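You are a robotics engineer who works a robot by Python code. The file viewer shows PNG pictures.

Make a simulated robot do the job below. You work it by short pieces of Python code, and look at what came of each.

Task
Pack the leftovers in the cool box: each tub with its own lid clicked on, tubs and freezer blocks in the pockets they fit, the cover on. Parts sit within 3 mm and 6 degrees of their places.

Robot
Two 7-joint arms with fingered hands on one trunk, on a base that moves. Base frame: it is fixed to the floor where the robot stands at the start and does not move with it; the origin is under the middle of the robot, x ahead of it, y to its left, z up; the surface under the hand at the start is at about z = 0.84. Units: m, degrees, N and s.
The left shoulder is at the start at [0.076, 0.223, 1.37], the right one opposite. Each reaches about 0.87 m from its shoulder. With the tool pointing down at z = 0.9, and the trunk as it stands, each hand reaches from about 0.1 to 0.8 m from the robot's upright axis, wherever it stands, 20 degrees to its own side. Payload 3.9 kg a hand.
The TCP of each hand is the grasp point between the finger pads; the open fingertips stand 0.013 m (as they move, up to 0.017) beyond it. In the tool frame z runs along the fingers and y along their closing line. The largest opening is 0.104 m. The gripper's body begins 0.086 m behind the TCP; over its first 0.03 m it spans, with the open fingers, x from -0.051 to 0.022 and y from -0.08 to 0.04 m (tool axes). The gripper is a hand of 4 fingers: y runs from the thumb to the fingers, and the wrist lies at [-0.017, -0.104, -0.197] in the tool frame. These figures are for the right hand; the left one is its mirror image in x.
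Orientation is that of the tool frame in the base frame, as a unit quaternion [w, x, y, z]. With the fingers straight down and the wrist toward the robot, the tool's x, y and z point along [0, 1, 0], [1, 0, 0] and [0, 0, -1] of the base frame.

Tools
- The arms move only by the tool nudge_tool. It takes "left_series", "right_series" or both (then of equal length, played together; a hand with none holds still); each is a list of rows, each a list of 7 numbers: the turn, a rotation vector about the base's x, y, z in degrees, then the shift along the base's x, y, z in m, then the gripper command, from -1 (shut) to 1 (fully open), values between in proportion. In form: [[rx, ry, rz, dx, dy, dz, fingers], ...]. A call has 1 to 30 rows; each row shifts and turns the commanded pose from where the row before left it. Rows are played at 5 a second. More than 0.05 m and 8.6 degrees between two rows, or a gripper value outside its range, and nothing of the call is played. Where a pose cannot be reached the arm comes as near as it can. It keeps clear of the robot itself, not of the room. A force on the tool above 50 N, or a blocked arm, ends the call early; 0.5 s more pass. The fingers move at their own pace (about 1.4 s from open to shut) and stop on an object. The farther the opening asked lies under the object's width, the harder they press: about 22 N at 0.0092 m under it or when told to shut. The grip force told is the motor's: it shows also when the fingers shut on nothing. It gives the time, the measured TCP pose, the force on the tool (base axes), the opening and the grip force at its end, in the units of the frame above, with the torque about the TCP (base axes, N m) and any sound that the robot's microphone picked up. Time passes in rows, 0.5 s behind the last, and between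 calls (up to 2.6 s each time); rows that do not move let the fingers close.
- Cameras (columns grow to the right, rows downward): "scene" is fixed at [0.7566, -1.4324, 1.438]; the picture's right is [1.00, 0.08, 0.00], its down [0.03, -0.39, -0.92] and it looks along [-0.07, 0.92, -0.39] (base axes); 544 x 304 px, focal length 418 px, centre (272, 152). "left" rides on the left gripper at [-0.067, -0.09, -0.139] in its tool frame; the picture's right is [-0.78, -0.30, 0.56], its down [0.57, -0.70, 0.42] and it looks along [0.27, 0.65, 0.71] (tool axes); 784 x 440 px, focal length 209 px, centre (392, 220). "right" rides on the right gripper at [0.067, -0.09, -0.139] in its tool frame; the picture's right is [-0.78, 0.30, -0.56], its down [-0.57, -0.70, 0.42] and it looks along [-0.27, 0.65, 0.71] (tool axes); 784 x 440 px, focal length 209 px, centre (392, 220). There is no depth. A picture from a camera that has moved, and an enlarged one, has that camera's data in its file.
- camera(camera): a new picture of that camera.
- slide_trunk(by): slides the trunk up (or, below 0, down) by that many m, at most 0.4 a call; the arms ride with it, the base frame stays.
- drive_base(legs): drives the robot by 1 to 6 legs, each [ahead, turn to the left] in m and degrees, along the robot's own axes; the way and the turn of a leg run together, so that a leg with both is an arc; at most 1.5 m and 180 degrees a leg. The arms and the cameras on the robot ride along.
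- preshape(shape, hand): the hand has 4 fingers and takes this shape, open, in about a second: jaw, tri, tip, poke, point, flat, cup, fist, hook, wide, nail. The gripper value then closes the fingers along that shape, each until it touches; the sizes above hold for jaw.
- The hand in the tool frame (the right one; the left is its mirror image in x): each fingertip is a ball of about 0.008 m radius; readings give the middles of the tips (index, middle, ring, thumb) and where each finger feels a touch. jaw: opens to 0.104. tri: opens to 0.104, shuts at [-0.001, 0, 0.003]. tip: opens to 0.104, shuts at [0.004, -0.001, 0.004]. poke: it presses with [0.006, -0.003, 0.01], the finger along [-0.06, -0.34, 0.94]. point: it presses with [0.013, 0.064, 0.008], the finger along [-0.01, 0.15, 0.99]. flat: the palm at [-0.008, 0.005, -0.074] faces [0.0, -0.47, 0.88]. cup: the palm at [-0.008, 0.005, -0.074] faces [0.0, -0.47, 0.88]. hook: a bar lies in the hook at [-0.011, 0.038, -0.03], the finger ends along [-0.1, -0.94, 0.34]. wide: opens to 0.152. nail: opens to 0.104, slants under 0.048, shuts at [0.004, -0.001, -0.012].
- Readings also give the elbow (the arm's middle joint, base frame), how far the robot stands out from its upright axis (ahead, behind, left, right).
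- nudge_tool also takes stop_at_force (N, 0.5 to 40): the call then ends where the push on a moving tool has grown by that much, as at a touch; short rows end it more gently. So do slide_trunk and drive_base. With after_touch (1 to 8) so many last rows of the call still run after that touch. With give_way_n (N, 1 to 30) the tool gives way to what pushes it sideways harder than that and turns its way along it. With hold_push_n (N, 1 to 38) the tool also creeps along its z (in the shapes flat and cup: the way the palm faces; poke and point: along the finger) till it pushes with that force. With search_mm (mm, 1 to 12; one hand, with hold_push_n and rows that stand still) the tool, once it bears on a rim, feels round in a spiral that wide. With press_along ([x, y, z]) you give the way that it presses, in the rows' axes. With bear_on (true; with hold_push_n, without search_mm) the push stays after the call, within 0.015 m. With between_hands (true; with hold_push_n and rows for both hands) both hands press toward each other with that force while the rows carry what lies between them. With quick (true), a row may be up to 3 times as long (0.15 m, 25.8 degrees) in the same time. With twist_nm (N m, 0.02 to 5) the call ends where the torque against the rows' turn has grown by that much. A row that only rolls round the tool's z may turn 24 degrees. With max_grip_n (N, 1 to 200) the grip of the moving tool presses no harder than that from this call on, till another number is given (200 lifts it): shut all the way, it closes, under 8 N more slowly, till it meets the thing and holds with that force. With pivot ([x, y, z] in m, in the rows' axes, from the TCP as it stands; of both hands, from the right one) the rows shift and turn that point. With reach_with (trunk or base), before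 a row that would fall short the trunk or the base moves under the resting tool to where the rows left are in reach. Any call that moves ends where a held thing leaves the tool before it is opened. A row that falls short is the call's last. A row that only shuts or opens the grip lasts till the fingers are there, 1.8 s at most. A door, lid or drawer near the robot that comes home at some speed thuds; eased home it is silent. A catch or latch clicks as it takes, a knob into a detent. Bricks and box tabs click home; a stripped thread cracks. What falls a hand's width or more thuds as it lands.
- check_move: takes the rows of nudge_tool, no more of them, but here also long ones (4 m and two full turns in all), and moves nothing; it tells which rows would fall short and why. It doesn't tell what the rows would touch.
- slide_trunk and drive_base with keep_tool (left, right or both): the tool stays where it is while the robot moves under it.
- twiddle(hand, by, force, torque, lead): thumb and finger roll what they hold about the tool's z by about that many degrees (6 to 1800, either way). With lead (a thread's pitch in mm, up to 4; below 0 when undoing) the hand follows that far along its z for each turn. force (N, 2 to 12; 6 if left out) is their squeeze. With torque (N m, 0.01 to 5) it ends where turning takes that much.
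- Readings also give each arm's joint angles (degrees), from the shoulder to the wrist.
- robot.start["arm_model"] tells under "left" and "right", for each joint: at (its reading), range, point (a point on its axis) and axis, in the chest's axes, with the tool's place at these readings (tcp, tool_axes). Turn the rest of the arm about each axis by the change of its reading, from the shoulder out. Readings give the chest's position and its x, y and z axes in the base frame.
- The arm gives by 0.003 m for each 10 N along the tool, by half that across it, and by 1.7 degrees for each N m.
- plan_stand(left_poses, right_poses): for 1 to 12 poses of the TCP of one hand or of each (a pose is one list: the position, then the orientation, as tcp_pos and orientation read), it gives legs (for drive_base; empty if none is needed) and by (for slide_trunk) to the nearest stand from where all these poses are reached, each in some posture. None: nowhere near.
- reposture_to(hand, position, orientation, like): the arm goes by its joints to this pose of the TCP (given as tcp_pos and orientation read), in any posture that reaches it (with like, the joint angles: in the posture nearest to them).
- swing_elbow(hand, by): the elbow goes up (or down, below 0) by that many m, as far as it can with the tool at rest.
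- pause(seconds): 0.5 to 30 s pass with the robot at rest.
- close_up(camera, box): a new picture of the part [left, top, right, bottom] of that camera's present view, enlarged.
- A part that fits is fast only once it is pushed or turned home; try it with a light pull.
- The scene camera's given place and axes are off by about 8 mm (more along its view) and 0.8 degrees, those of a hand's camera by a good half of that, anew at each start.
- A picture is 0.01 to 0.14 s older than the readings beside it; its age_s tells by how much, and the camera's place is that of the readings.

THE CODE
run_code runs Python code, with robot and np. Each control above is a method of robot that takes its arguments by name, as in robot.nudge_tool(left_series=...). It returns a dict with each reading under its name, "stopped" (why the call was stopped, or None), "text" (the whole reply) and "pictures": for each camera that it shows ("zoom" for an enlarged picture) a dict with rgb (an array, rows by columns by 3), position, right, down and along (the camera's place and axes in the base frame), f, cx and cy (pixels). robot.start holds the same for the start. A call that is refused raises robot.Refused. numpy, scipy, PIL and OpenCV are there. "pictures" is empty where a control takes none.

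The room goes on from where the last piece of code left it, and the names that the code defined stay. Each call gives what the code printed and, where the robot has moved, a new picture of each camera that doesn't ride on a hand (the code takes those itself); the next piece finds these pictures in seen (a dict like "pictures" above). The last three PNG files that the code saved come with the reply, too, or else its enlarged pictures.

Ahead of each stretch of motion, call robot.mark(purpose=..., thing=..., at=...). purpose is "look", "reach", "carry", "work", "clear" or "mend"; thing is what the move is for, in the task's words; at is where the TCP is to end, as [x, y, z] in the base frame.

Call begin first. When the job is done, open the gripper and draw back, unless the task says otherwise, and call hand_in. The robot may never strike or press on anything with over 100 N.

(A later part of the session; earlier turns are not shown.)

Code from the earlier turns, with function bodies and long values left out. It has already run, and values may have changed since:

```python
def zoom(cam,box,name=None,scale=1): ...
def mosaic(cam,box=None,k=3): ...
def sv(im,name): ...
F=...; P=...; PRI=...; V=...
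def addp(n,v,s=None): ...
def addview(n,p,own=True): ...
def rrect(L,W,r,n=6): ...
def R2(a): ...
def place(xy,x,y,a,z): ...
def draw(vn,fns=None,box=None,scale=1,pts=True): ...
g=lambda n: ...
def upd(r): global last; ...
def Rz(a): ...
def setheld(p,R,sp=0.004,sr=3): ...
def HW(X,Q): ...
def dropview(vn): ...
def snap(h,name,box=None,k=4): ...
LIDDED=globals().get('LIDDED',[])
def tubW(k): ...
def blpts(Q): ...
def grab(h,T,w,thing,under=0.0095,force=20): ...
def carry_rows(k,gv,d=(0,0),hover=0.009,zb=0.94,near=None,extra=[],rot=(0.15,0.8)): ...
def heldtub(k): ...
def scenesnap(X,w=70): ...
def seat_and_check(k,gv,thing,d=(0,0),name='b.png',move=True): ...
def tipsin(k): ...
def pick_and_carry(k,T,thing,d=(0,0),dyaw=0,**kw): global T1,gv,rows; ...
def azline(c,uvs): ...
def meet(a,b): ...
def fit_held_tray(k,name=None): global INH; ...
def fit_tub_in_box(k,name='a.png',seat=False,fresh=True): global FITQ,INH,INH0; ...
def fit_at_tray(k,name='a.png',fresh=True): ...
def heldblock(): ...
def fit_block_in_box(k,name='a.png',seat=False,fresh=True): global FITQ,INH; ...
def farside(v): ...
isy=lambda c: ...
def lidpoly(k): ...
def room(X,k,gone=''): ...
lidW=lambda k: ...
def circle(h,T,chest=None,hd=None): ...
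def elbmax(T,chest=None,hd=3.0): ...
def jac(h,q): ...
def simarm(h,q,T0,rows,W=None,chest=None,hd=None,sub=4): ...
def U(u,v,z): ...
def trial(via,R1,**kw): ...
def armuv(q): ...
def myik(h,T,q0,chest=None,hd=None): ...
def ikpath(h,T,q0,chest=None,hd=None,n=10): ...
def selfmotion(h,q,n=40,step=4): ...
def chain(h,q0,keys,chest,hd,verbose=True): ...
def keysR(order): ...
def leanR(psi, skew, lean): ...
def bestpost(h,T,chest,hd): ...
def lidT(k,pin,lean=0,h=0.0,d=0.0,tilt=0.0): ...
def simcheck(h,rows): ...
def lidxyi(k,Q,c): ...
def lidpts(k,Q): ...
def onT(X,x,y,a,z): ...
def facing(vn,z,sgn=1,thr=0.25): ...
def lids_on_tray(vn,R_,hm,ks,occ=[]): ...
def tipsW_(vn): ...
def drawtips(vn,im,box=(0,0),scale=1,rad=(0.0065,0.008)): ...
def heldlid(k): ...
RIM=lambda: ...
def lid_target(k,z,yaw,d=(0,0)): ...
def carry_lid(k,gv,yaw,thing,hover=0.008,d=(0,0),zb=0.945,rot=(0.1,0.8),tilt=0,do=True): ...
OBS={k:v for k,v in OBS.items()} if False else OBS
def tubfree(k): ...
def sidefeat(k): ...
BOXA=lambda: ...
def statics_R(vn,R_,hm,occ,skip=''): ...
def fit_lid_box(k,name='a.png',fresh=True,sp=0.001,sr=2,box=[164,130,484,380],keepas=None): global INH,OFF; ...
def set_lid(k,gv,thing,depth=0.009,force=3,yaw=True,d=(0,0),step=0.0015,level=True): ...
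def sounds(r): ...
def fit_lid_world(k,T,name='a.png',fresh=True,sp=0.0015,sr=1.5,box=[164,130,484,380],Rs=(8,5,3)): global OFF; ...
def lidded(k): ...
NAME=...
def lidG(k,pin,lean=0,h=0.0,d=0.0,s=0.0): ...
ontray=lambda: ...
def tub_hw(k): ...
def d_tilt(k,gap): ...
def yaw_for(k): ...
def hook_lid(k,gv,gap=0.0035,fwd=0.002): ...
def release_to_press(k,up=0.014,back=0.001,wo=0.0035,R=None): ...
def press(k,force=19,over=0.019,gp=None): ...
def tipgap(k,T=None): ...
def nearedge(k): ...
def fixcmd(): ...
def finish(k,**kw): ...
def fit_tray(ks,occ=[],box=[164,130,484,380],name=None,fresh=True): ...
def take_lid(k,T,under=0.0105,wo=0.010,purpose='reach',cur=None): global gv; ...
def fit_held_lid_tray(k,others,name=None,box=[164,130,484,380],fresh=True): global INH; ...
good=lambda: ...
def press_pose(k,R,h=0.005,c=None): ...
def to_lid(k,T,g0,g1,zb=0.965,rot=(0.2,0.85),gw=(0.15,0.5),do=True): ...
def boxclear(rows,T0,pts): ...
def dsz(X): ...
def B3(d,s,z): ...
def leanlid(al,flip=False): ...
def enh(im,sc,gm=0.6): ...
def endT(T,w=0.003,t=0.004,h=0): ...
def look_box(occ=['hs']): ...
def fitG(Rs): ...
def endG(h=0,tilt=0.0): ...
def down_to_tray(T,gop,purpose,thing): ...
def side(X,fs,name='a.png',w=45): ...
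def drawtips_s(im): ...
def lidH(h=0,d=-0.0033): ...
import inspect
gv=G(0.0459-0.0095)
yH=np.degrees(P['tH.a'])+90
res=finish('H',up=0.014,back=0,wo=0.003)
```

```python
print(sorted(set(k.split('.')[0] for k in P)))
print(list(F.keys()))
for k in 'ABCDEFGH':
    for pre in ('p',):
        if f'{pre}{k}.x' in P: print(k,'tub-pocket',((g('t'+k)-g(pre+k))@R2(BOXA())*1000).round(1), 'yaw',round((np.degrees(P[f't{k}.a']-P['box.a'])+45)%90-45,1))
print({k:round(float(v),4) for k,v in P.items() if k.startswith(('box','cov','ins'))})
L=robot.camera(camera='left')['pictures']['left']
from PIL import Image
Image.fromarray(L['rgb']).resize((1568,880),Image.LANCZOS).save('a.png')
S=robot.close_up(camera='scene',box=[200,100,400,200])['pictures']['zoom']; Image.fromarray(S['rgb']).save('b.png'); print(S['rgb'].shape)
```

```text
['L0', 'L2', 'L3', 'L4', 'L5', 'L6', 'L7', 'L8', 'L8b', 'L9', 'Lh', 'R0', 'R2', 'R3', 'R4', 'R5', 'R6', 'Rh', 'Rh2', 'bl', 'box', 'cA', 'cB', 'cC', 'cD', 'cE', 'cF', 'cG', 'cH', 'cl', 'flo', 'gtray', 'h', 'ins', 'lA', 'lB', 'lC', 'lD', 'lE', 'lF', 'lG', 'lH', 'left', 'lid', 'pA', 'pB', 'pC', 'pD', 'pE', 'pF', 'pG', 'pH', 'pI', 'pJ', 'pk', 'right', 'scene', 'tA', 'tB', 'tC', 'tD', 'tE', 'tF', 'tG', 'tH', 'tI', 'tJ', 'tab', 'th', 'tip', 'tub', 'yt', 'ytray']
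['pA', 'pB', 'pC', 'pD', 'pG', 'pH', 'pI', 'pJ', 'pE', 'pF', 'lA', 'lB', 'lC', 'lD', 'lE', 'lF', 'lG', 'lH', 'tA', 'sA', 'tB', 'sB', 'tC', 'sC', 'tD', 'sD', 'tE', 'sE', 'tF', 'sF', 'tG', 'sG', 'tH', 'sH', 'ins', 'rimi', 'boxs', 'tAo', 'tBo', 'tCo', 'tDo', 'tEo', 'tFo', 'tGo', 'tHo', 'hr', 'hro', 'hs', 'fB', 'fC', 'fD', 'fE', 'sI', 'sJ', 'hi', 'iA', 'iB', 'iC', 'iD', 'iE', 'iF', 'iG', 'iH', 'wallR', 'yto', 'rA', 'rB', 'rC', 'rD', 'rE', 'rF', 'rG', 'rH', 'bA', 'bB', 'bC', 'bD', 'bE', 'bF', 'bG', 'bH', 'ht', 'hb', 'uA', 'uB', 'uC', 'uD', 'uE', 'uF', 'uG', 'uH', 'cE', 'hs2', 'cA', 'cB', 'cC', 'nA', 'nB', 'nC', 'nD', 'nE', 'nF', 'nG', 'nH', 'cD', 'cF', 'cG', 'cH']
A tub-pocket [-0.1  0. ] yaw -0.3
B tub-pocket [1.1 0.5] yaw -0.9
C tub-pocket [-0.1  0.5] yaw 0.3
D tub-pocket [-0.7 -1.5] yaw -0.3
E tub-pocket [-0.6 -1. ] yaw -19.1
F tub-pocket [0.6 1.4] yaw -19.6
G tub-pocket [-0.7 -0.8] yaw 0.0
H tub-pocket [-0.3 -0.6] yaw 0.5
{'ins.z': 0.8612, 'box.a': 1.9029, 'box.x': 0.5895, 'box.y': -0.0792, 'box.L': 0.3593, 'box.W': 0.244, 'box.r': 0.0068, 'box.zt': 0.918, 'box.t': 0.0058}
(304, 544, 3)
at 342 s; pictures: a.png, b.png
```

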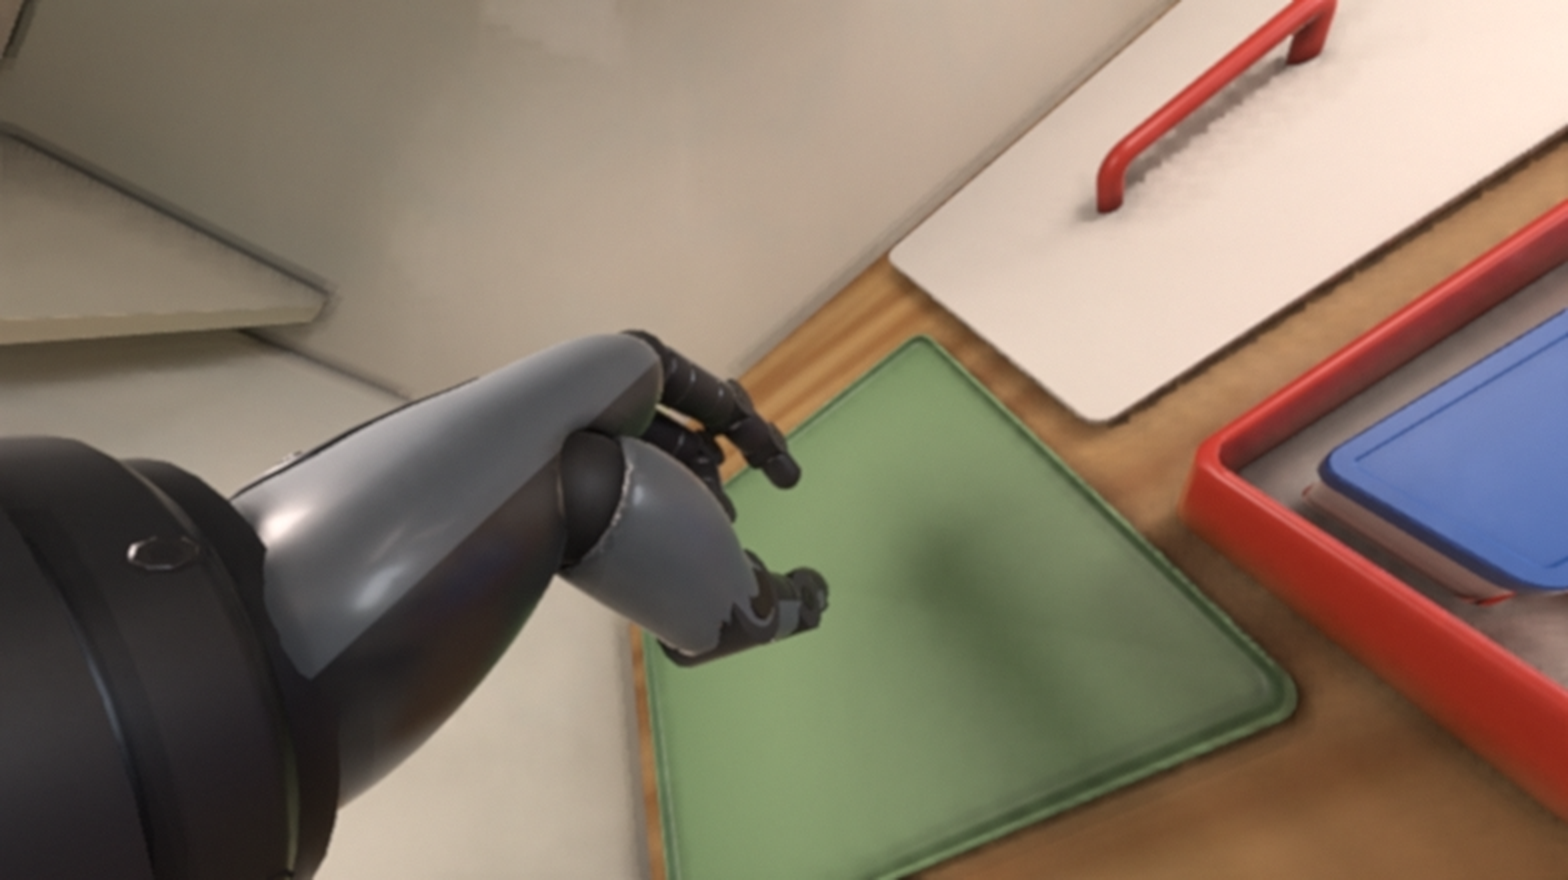

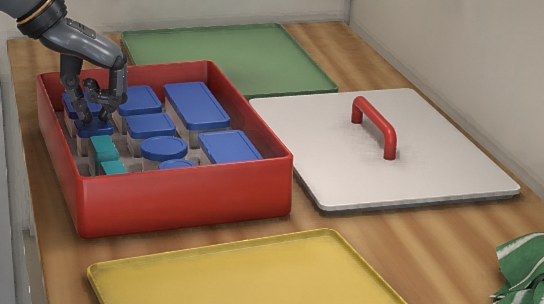

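```python
for k in 'ABCDEFGH':
    print(k,'lid-pocket',((g('c'+k)-g('p'+k))@R2(BOXA())*1000).round(1), 'yaw',round((np.degrees(P.get(f'c{k}.a',P['box.a'])-P['box.a'])+45)%90-45,1))
for k in 'IJ': print(k,((g('t'+k)-g('p'+k))@R2(BOXA())*1000).round(1),round((np.degrees(P[f't{k}.a']-P['box.a'])+45)%90-45,1))
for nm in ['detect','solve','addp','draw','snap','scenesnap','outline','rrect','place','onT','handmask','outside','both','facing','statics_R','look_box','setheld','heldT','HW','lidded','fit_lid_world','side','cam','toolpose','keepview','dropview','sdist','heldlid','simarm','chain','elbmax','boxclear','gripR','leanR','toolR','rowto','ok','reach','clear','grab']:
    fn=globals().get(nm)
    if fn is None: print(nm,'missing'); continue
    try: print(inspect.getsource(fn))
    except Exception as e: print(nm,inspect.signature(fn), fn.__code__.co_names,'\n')
for f in ['rimi','boxs','wallR','cA','hs','yto']: print(f,F[f])
```

```text
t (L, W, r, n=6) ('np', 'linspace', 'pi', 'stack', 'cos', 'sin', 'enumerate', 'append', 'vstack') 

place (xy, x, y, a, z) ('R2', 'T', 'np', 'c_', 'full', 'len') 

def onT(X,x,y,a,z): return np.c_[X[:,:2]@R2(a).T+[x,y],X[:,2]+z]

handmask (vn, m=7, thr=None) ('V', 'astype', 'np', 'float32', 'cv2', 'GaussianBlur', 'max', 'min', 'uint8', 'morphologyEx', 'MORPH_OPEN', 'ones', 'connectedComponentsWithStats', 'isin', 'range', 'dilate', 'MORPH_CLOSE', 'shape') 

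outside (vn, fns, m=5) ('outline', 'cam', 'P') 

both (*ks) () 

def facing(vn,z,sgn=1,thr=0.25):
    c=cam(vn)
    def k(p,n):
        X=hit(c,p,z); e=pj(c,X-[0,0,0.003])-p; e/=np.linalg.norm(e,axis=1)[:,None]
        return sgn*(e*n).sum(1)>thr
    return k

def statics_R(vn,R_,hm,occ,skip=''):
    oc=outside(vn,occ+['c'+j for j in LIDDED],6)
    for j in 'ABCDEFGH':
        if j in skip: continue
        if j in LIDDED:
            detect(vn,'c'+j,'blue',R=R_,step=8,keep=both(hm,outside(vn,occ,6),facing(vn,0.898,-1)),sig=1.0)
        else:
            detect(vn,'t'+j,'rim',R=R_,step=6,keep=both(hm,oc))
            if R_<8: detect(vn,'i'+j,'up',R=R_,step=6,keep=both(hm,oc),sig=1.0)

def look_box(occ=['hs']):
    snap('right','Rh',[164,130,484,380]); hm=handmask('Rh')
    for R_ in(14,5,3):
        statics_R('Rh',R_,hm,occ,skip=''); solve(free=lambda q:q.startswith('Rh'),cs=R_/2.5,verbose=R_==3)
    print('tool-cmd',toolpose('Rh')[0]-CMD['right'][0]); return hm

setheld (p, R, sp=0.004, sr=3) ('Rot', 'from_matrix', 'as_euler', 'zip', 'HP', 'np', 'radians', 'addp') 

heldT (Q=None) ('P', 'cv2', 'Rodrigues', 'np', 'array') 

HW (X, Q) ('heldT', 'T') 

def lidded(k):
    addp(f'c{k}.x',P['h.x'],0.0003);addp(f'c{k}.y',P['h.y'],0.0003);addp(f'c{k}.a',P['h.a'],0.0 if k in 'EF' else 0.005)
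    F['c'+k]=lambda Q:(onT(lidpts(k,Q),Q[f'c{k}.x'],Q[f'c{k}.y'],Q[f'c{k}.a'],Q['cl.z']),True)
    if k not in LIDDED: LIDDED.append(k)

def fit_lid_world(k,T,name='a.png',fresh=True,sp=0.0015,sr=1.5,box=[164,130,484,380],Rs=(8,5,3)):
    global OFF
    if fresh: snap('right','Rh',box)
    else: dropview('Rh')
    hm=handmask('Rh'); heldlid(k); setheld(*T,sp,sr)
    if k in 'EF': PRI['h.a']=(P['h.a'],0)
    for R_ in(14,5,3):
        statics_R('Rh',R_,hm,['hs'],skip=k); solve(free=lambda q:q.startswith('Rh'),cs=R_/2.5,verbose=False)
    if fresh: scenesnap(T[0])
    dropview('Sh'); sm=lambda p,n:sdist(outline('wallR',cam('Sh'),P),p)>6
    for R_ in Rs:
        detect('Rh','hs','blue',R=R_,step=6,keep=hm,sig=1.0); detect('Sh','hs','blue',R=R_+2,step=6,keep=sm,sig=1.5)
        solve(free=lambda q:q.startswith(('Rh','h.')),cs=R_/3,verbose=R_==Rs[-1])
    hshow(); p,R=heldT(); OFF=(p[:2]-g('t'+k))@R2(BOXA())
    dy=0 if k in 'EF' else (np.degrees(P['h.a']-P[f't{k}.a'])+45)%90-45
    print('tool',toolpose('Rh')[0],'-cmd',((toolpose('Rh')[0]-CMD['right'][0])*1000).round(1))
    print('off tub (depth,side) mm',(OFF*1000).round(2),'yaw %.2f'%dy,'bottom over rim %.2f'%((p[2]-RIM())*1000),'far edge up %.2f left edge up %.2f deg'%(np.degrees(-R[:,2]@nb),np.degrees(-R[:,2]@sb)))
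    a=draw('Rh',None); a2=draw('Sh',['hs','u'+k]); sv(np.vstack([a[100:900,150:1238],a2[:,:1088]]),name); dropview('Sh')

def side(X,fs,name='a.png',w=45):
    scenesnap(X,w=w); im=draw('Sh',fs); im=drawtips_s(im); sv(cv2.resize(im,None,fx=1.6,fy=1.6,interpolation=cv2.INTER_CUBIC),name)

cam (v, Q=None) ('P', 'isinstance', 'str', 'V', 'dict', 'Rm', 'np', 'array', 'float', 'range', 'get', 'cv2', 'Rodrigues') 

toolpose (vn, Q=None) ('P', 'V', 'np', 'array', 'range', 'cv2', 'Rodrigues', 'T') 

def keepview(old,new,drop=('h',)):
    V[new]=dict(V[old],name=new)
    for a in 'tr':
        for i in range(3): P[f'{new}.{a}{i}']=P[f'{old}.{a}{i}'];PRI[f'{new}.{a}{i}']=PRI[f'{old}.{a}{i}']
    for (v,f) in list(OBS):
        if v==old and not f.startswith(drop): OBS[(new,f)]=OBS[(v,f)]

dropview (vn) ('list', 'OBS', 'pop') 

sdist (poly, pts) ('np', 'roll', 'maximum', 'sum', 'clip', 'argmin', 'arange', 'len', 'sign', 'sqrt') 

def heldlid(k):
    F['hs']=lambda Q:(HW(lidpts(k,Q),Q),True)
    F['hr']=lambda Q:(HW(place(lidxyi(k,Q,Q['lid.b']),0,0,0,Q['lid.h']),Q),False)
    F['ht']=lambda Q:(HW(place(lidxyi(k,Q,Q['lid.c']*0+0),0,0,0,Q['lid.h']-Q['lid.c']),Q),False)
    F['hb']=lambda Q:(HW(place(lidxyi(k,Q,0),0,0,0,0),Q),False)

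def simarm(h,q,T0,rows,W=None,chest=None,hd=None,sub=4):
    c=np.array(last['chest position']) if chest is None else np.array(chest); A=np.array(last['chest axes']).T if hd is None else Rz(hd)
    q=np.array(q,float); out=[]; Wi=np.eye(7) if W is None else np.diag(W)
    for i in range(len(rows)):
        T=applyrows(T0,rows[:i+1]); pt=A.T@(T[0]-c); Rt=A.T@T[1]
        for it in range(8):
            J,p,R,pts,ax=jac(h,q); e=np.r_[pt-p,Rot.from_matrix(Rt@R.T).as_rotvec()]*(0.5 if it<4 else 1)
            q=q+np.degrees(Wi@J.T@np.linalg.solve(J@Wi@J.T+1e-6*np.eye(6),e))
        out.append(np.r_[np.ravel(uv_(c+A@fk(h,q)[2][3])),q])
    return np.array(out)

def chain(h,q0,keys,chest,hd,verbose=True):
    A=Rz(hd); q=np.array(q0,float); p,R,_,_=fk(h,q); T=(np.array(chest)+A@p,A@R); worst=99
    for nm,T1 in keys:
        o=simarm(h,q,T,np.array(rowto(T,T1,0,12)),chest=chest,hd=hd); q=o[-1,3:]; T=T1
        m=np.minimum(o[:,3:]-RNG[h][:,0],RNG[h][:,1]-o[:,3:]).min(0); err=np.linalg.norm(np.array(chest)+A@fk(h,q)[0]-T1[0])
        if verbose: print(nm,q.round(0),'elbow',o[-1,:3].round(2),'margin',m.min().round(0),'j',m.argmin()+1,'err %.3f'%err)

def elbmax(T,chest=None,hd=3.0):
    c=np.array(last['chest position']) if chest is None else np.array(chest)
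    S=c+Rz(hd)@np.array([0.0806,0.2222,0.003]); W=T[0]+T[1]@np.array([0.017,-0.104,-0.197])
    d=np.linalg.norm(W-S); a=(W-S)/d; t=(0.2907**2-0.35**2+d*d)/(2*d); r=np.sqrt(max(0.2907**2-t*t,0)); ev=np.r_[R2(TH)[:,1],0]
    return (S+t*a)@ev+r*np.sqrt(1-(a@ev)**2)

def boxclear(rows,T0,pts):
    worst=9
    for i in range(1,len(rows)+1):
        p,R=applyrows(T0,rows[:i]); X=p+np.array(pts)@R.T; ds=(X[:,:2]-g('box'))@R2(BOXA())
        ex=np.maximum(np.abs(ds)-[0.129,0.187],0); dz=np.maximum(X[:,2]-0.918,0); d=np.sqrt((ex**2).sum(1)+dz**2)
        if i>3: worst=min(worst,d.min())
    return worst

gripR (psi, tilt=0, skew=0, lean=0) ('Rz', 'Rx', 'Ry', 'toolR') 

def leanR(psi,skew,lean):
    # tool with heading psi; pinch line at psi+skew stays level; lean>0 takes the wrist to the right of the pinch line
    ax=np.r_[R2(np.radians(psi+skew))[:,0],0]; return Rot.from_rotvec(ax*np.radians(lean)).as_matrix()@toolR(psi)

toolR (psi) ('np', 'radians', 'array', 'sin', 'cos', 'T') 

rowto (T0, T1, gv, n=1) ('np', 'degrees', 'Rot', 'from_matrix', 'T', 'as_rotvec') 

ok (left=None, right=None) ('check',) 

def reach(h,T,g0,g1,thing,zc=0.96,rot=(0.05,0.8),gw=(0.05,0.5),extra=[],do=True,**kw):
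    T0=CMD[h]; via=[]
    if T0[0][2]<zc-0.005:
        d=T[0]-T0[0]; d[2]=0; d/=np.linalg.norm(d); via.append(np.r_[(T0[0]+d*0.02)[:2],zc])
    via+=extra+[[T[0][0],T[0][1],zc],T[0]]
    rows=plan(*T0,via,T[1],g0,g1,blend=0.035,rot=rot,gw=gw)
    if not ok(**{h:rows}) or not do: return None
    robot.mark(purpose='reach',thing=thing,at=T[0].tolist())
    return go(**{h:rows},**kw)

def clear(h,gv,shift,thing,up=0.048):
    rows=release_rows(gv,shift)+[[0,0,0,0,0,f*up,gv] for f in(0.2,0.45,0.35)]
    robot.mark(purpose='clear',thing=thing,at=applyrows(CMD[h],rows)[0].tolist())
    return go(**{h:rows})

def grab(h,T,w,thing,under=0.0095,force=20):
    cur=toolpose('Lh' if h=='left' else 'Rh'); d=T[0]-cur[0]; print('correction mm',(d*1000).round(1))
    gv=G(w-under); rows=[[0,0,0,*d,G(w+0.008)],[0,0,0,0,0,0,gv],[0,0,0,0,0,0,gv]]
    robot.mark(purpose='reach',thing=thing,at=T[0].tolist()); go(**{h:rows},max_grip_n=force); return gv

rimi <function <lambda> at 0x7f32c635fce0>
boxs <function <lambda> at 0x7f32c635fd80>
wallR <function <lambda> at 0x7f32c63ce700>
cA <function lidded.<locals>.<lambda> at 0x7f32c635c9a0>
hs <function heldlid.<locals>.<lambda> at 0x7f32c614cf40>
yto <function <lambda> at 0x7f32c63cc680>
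at 342 s; pictures: none, as the robot has not moved
```

```python
for k in 'ABCDEFGH':
    print(k,'lid-pocket',((g('c'+k)-g('p'+k))@R2(BOXA())*1000).round(1), 'yaw',round((np.degrees(P.get(f'c{k}.a',P['box.a'])-P['box.a'])+45)%90-45,1))
for k in 'IJ': print(k,((g('t'+k)-g('p'+k))@R2(BOXA())*1000).round(1),round((np.degrees(P[f't{k}.a']-P['box.a'])+45)%90-45,1))
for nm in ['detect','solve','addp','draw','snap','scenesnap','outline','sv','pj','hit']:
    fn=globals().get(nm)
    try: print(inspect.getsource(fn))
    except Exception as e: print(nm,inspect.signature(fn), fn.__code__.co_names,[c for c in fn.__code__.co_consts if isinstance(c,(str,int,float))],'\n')
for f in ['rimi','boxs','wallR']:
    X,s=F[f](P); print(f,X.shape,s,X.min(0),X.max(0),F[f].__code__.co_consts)
print({k:(v if not hasattr(v,'shape') or v.size<10 else v.shape) for k,v in V['Rh'].items()})
print([k for k in OBS if k[0]=='Rh'], type(OBS[('Rh','hs')]), [getattr(a,'shape',a) for a in OBS[('Rh','hs')]])
print(sorted(set(v for v,f in OBS)))
```

```text
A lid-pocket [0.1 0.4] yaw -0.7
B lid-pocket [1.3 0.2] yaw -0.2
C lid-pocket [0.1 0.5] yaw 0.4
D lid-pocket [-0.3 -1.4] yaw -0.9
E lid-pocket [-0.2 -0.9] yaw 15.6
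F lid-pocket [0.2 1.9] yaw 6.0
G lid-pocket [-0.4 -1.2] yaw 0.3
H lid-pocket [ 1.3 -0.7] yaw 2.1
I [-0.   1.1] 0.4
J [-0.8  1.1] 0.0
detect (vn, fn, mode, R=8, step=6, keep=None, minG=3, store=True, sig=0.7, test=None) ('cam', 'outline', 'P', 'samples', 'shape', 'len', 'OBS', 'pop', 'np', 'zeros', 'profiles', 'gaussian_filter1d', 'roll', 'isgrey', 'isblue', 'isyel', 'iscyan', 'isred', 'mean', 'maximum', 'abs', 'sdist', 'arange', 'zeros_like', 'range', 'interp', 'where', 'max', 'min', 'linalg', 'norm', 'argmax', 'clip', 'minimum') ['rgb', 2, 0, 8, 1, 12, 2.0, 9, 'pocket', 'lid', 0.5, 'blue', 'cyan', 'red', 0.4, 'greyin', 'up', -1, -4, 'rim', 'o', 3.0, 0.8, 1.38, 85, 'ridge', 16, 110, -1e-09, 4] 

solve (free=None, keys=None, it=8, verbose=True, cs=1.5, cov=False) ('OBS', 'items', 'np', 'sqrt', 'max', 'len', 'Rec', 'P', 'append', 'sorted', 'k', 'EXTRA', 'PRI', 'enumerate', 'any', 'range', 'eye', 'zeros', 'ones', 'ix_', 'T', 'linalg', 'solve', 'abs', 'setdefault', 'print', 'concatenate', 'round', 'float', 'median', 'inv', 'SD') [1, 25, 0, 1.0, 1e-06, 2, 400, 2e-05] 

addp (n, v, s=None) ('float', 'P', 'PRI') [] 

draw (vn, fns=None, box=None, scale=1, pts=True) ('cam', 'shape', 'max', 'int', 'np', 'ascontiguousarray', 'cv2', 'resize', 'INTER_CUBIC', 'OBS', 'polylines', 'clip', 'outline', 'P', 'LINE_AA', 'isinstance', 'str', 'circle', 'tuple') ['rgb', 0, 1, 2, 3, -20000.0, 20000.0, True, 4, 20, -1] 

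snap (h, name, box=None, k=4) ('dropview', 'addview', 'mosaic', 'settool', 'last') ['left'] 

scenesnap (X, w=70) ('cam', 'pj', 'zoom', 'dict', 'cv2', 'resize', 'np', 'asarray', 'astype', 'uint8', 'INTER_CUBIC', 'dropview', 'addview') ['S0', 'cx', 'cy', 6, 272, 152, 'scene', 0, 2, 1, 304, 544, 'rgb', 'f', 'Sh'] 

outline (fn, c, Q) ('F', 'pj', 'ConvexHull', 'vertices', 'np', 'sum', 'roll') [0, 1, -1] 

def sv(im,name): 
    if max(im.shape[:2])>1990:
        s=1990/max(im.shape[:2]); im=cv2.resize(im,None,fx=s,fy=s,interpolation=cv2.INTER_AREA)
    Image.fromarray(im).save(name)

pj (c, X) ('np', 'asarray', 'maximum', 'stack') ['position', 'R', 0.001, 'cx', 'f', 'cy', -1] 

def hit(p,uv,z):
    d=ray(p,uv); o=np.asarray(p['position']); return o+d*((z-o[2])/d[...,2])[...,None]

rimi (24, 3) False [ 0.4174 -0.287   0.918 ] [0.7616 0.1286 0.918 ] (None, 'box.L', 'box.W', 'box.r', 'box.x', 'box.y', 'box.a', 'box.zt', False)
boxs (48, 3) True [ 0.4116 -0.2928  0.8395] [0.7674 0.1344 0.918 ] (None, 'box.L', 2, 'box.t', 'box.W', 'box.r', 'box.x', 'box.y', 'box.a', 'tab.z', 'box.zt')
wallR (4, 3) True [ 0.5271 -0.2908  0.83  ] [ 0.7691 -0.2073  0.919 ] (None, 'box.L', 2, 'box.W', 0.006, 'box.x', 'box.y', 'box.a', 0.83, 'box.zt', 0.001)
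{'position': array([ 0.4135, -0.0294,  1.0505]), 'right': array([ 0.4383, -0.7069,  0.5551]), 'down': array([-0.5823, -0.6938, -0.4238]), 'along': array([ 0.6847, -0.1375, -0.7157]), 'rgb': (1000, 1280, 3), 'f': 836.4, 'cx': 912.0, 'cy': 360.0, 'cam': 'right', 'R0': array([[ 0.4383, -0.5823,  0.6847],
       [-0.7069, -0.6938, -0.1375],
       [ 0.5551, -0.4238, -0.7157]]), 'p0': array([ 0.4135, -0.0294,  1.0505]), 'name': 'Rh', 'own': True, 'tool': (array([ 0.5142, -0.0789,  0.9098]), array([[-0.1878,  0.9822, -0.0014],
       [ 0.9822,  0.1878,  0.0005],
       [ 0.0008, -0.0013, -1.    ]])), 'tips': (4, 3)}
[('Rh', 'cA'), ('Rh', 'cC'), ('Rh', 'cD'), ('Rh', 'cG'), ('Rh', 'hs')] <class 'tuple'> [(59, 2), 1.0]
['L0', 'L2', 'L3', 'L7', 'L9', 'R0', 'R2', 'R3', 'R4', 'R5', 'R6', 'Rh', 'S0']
at 342 s; pictures: none, as the robot has not moved
```

```python
snap('left','Lh',[430,0,784,330],4)
print(V['Lh']['rgb'].shape)
def sceneview(name,box,k=6):
    # mosaic of the scene camera
    im=mosaic('scene',box,k); dropview(name); addview(name,im) 
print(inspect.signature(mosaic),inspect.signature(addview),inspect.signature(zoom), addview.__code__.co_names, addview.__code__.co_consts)
print({k:(v if not hasattr(v,'shape') or v.size<10 else v.shape) for k,v in V['S0'].items()})
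print({k:(round(P[k],5),PRI[k]) for k in P if k.startswith(('scene','left','right','Lh','tab'))})
scenesnap(np.array([0.878,0.003,0.86]),w=60); print(V['Sh']['rgb'].shape)
sv(V['Lh']['rgb'].astype(np.uint8),'a.png'); sv(V['Sh']['rgb'].astype(np.uint8),'b.png')
R_=robot.camera(camera='right')['pictures']['right']; Image.fromarray(R_['rgb']).resize((1568,880),Image.LANCZOS).save('c.png')
```

```text
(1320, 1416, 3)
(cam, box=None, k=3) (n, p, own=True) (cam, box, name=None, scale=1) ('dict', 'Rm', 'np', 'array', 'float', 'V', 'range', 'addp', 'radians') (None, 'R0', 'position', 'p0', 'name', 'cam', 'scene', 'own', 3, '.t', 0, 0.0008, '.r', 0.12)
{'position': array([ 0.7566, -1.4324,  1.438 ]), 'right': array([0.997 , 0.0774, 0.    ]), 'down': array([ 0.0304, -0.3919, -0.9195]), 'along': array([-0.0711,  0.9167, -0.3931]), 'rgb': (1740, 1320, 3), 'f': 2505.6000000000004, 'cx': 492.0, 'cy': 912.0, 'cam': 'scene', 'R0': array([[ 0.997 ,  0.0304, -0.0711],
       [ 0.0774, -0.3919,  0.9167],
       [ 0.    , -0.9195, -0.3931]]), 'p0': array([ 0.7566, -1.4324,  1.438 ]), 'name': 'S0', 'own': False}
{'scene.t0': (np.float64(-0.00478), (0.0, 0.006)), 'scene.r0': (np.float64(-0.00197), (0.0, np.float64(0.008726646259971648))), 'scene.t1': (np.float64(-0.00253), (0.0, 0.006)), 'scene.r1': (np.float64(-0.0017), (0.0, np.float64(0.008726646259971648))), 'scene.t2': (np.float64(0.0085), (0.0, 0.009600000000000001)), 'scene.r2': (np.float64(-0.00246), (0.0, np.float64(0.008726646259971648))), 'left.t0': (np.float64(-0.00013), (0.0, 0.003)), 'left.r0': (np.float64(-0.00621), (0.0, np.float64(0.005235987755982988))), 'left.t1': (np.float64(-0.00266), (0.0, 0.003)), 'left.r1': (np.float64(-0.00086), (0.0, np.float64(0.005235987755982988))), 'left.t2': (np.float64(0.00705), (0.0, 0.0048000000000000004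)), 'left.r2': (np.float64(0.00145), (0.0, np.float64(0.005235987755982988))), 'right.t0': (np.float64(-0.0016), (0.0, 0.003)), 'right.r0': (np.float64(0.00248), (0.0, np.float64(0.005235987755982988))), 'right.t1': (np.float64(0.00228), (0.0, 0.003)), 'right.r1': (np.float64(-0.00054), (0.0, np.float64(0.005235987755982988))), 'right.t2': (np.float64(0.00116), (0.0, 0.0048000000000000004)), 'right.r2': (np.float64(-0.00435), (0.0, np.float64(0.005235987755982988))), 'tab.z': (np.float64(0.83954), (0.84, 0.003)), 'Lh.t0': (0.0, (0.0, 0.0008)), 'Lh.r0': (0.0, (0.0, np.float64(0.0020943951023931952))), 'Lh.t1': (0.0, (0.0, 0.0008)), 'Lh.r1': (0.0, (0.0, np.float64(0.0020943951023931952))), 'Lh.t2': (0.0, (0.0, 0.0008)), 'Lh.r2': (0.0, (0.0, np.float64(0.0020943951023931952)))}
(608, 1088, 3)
at 342 s; pictures: a.png, b.png, c.png
```

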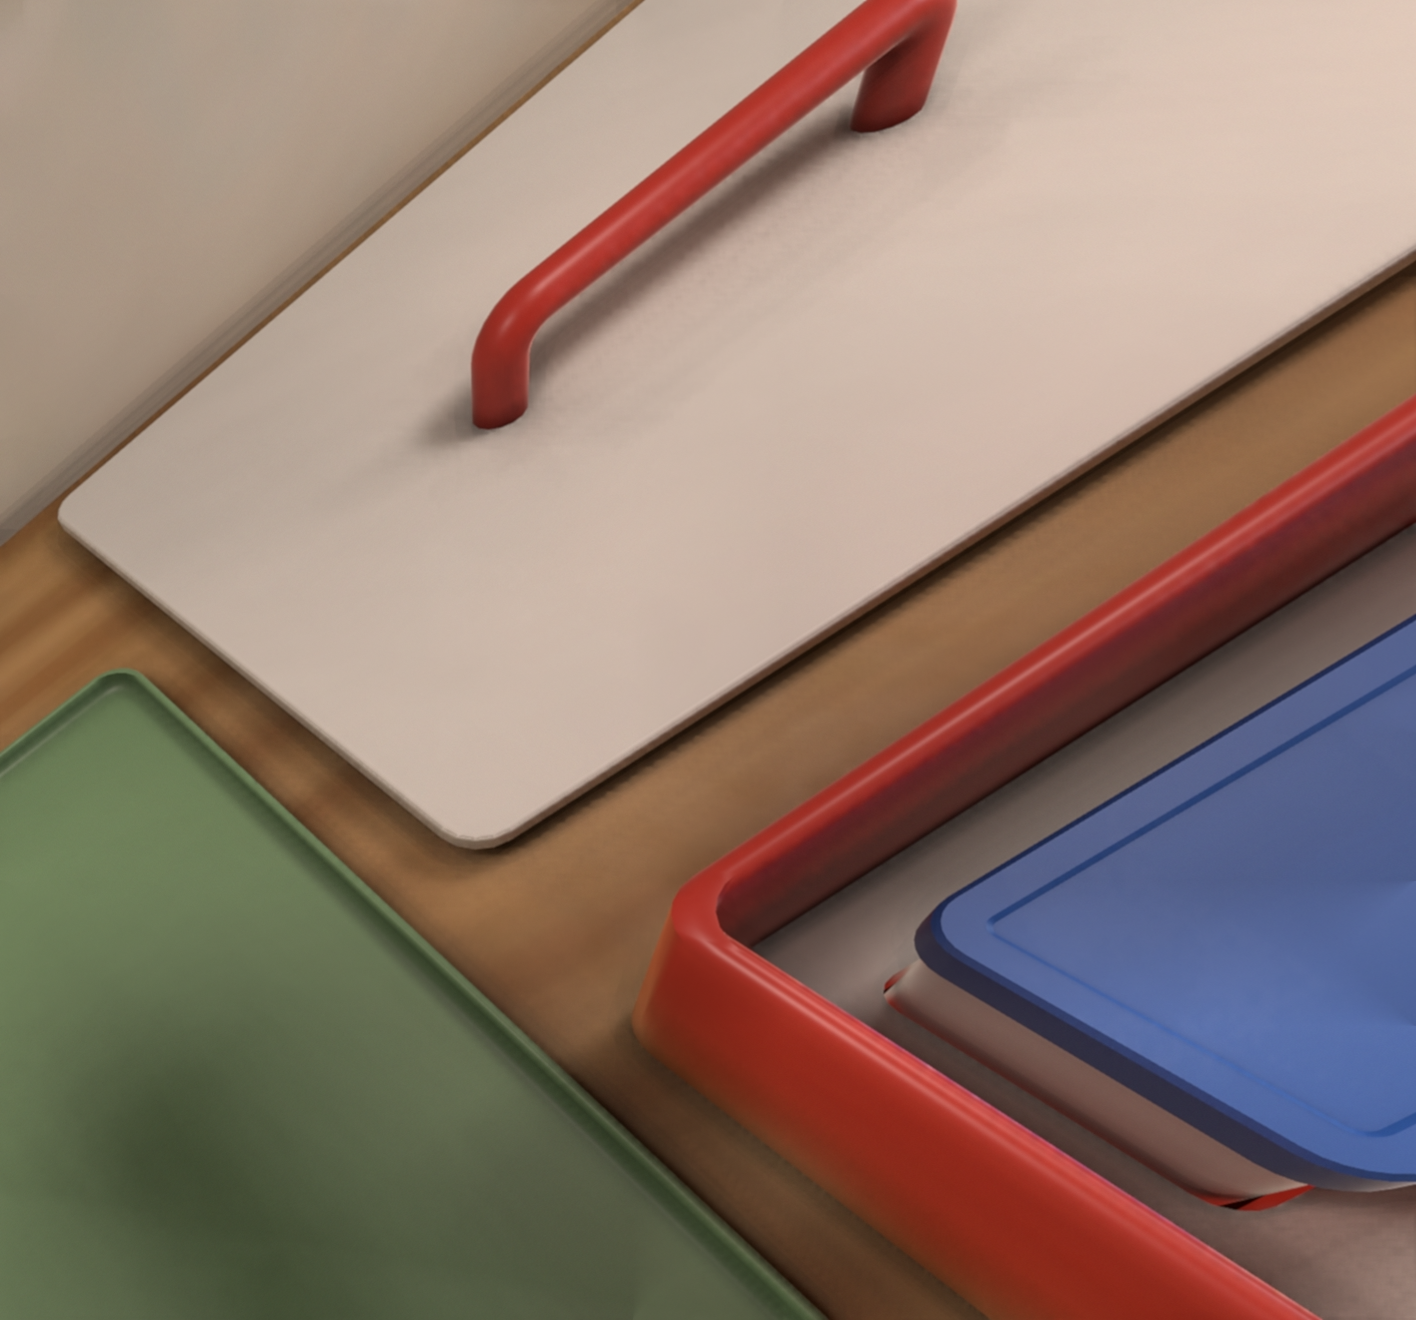

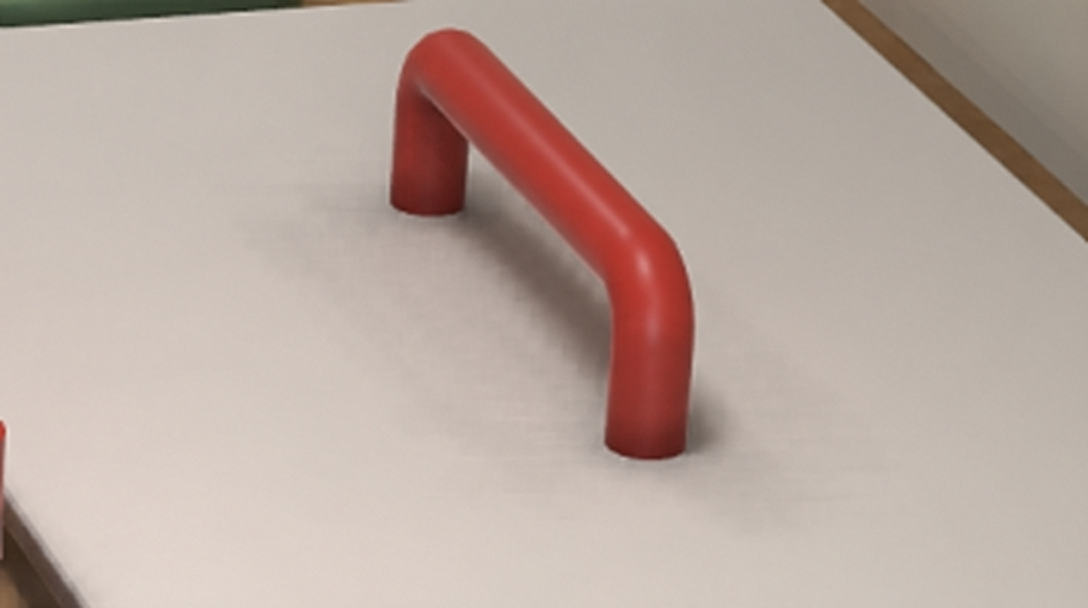

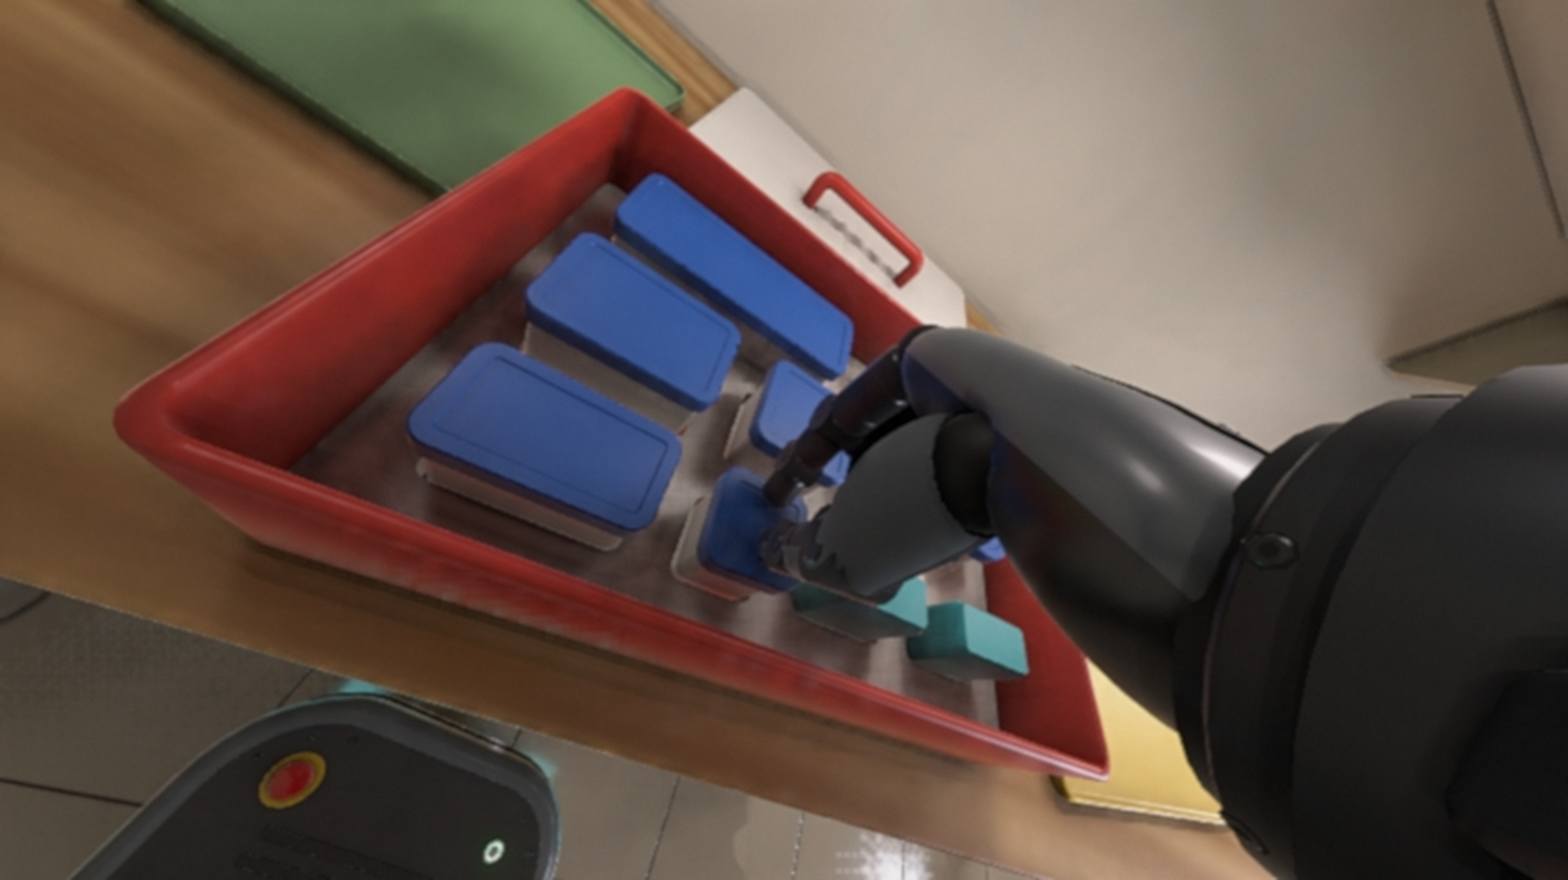

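```python
dropview('Sh')
def scview(name,box,k=6):
    dropview(name); addview(name,mosaic('scene',box,k),own=False)
scview('Sc',[205,110,405,190],6)
snap('right','Rh',[40,20,560,400],3)
for n,v,s in [('cov.L',0.372,0.004),('cov.W',0.256,0.004),('cov.r',0.012,0.003),('cov.t',0.004,0.002),('cov.hl',0.066,0.004),('cov.hz',0.033,0.003),('cov.hr',0.008,0.002),('cov.b',0.016,0.004),('cov.ox',0,0.001),('cov.oy',0,0.001),('cov.c',0.001,0.0005)]: addp(n,v,s)
th_=np.linspace(0,2*np.pi,20,endpoint=False)
def plate(Q):
    a=rrect(Q['cov.L'],Q['cov.W'],Q['cov.r']); b=rrect(Q['cov.L']-2*Q['cov.c'],Q['cov.W']-2*Q['cov.c'],Q['cov.r']-Q['cov.c'])
    return np.vstack([place(b,0,0,0,0),place(a,0,0,0,-Q['cov.c']),place(a,0,0,0,-Q['cov.t'])])
def post(Q,s):
    c=np.c_[np.cos(th_),np.sin(th_)]*Q['cov.hr']+[s*Q['cov.hl']+Q['cov.ox'],Q['cov.oy']]
    return np.vstack([place(c,0,0,0,0),place(c,0,0,0,Q['cov.hz']-Q['cov.b'])])
def ring(Q,s,a):
    cx=s*(Q['cov.hl']-Q['cov.b'])+Q['cov.ox']; cz=Q['cov.hz']-Q['cov.b']; rr=Q['cov.b']+Q['cov.hr']*np.cos(th_)
    return np.c_[cx+s*rr*np.cos(a),Q['cov.oy']+Q['cov.hr']*np.sin(th_),cz+rr*np.sin(a)]
def bar(Q): return np.vstack([ring(Q,1,np.pi/2),ring(Q,-1,np.pi/2)])
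def arch(Q): return np.vstack([ring(Q,s,a) for s in(1,-1) for a in np.linspace(0,np.pi/2,7)]+[post(Q,1),post(Q,-1)])
F['hv']=lambda Q:(HW(plate(Q),Q),True)
F['hvt']=lambda Q:(HW(place(rrect(Q['cov.L']-2*Q['cov.c'],Q['cov.W']-2*Q['cov.c'],Q['cov.r']-Q['cov.c']),0,0,0,0),Q),False)
F['hp0']=lambda Q:(HW(post(Q,1),Q),True);F['hp1']=lambda Q:(HW(post(Q,-1),Q),True)
F['hbar']=lambda Q:(HW(bar(Q),Q),True);F['harch']=lambda Q:(HW(arch(Q),Q),True)
setheld(np.array([0.879,0.003,0.855]),Rz(105.6),0.004,2)
PRI['h.r1']=(0,0.002);PRI['h.r2']=(0,0.002)
fs=['hv','hp0','hp1','hbar','harch','boxs','rimi','cA']
sv(draw('Lh',fs),'a.png'); sv(draw('Sc',fs),'b.png'); sv(draw('Rh',fs),'c.png')
```

```text
at 342 s; pictures: a.png, b.png, c.png
```

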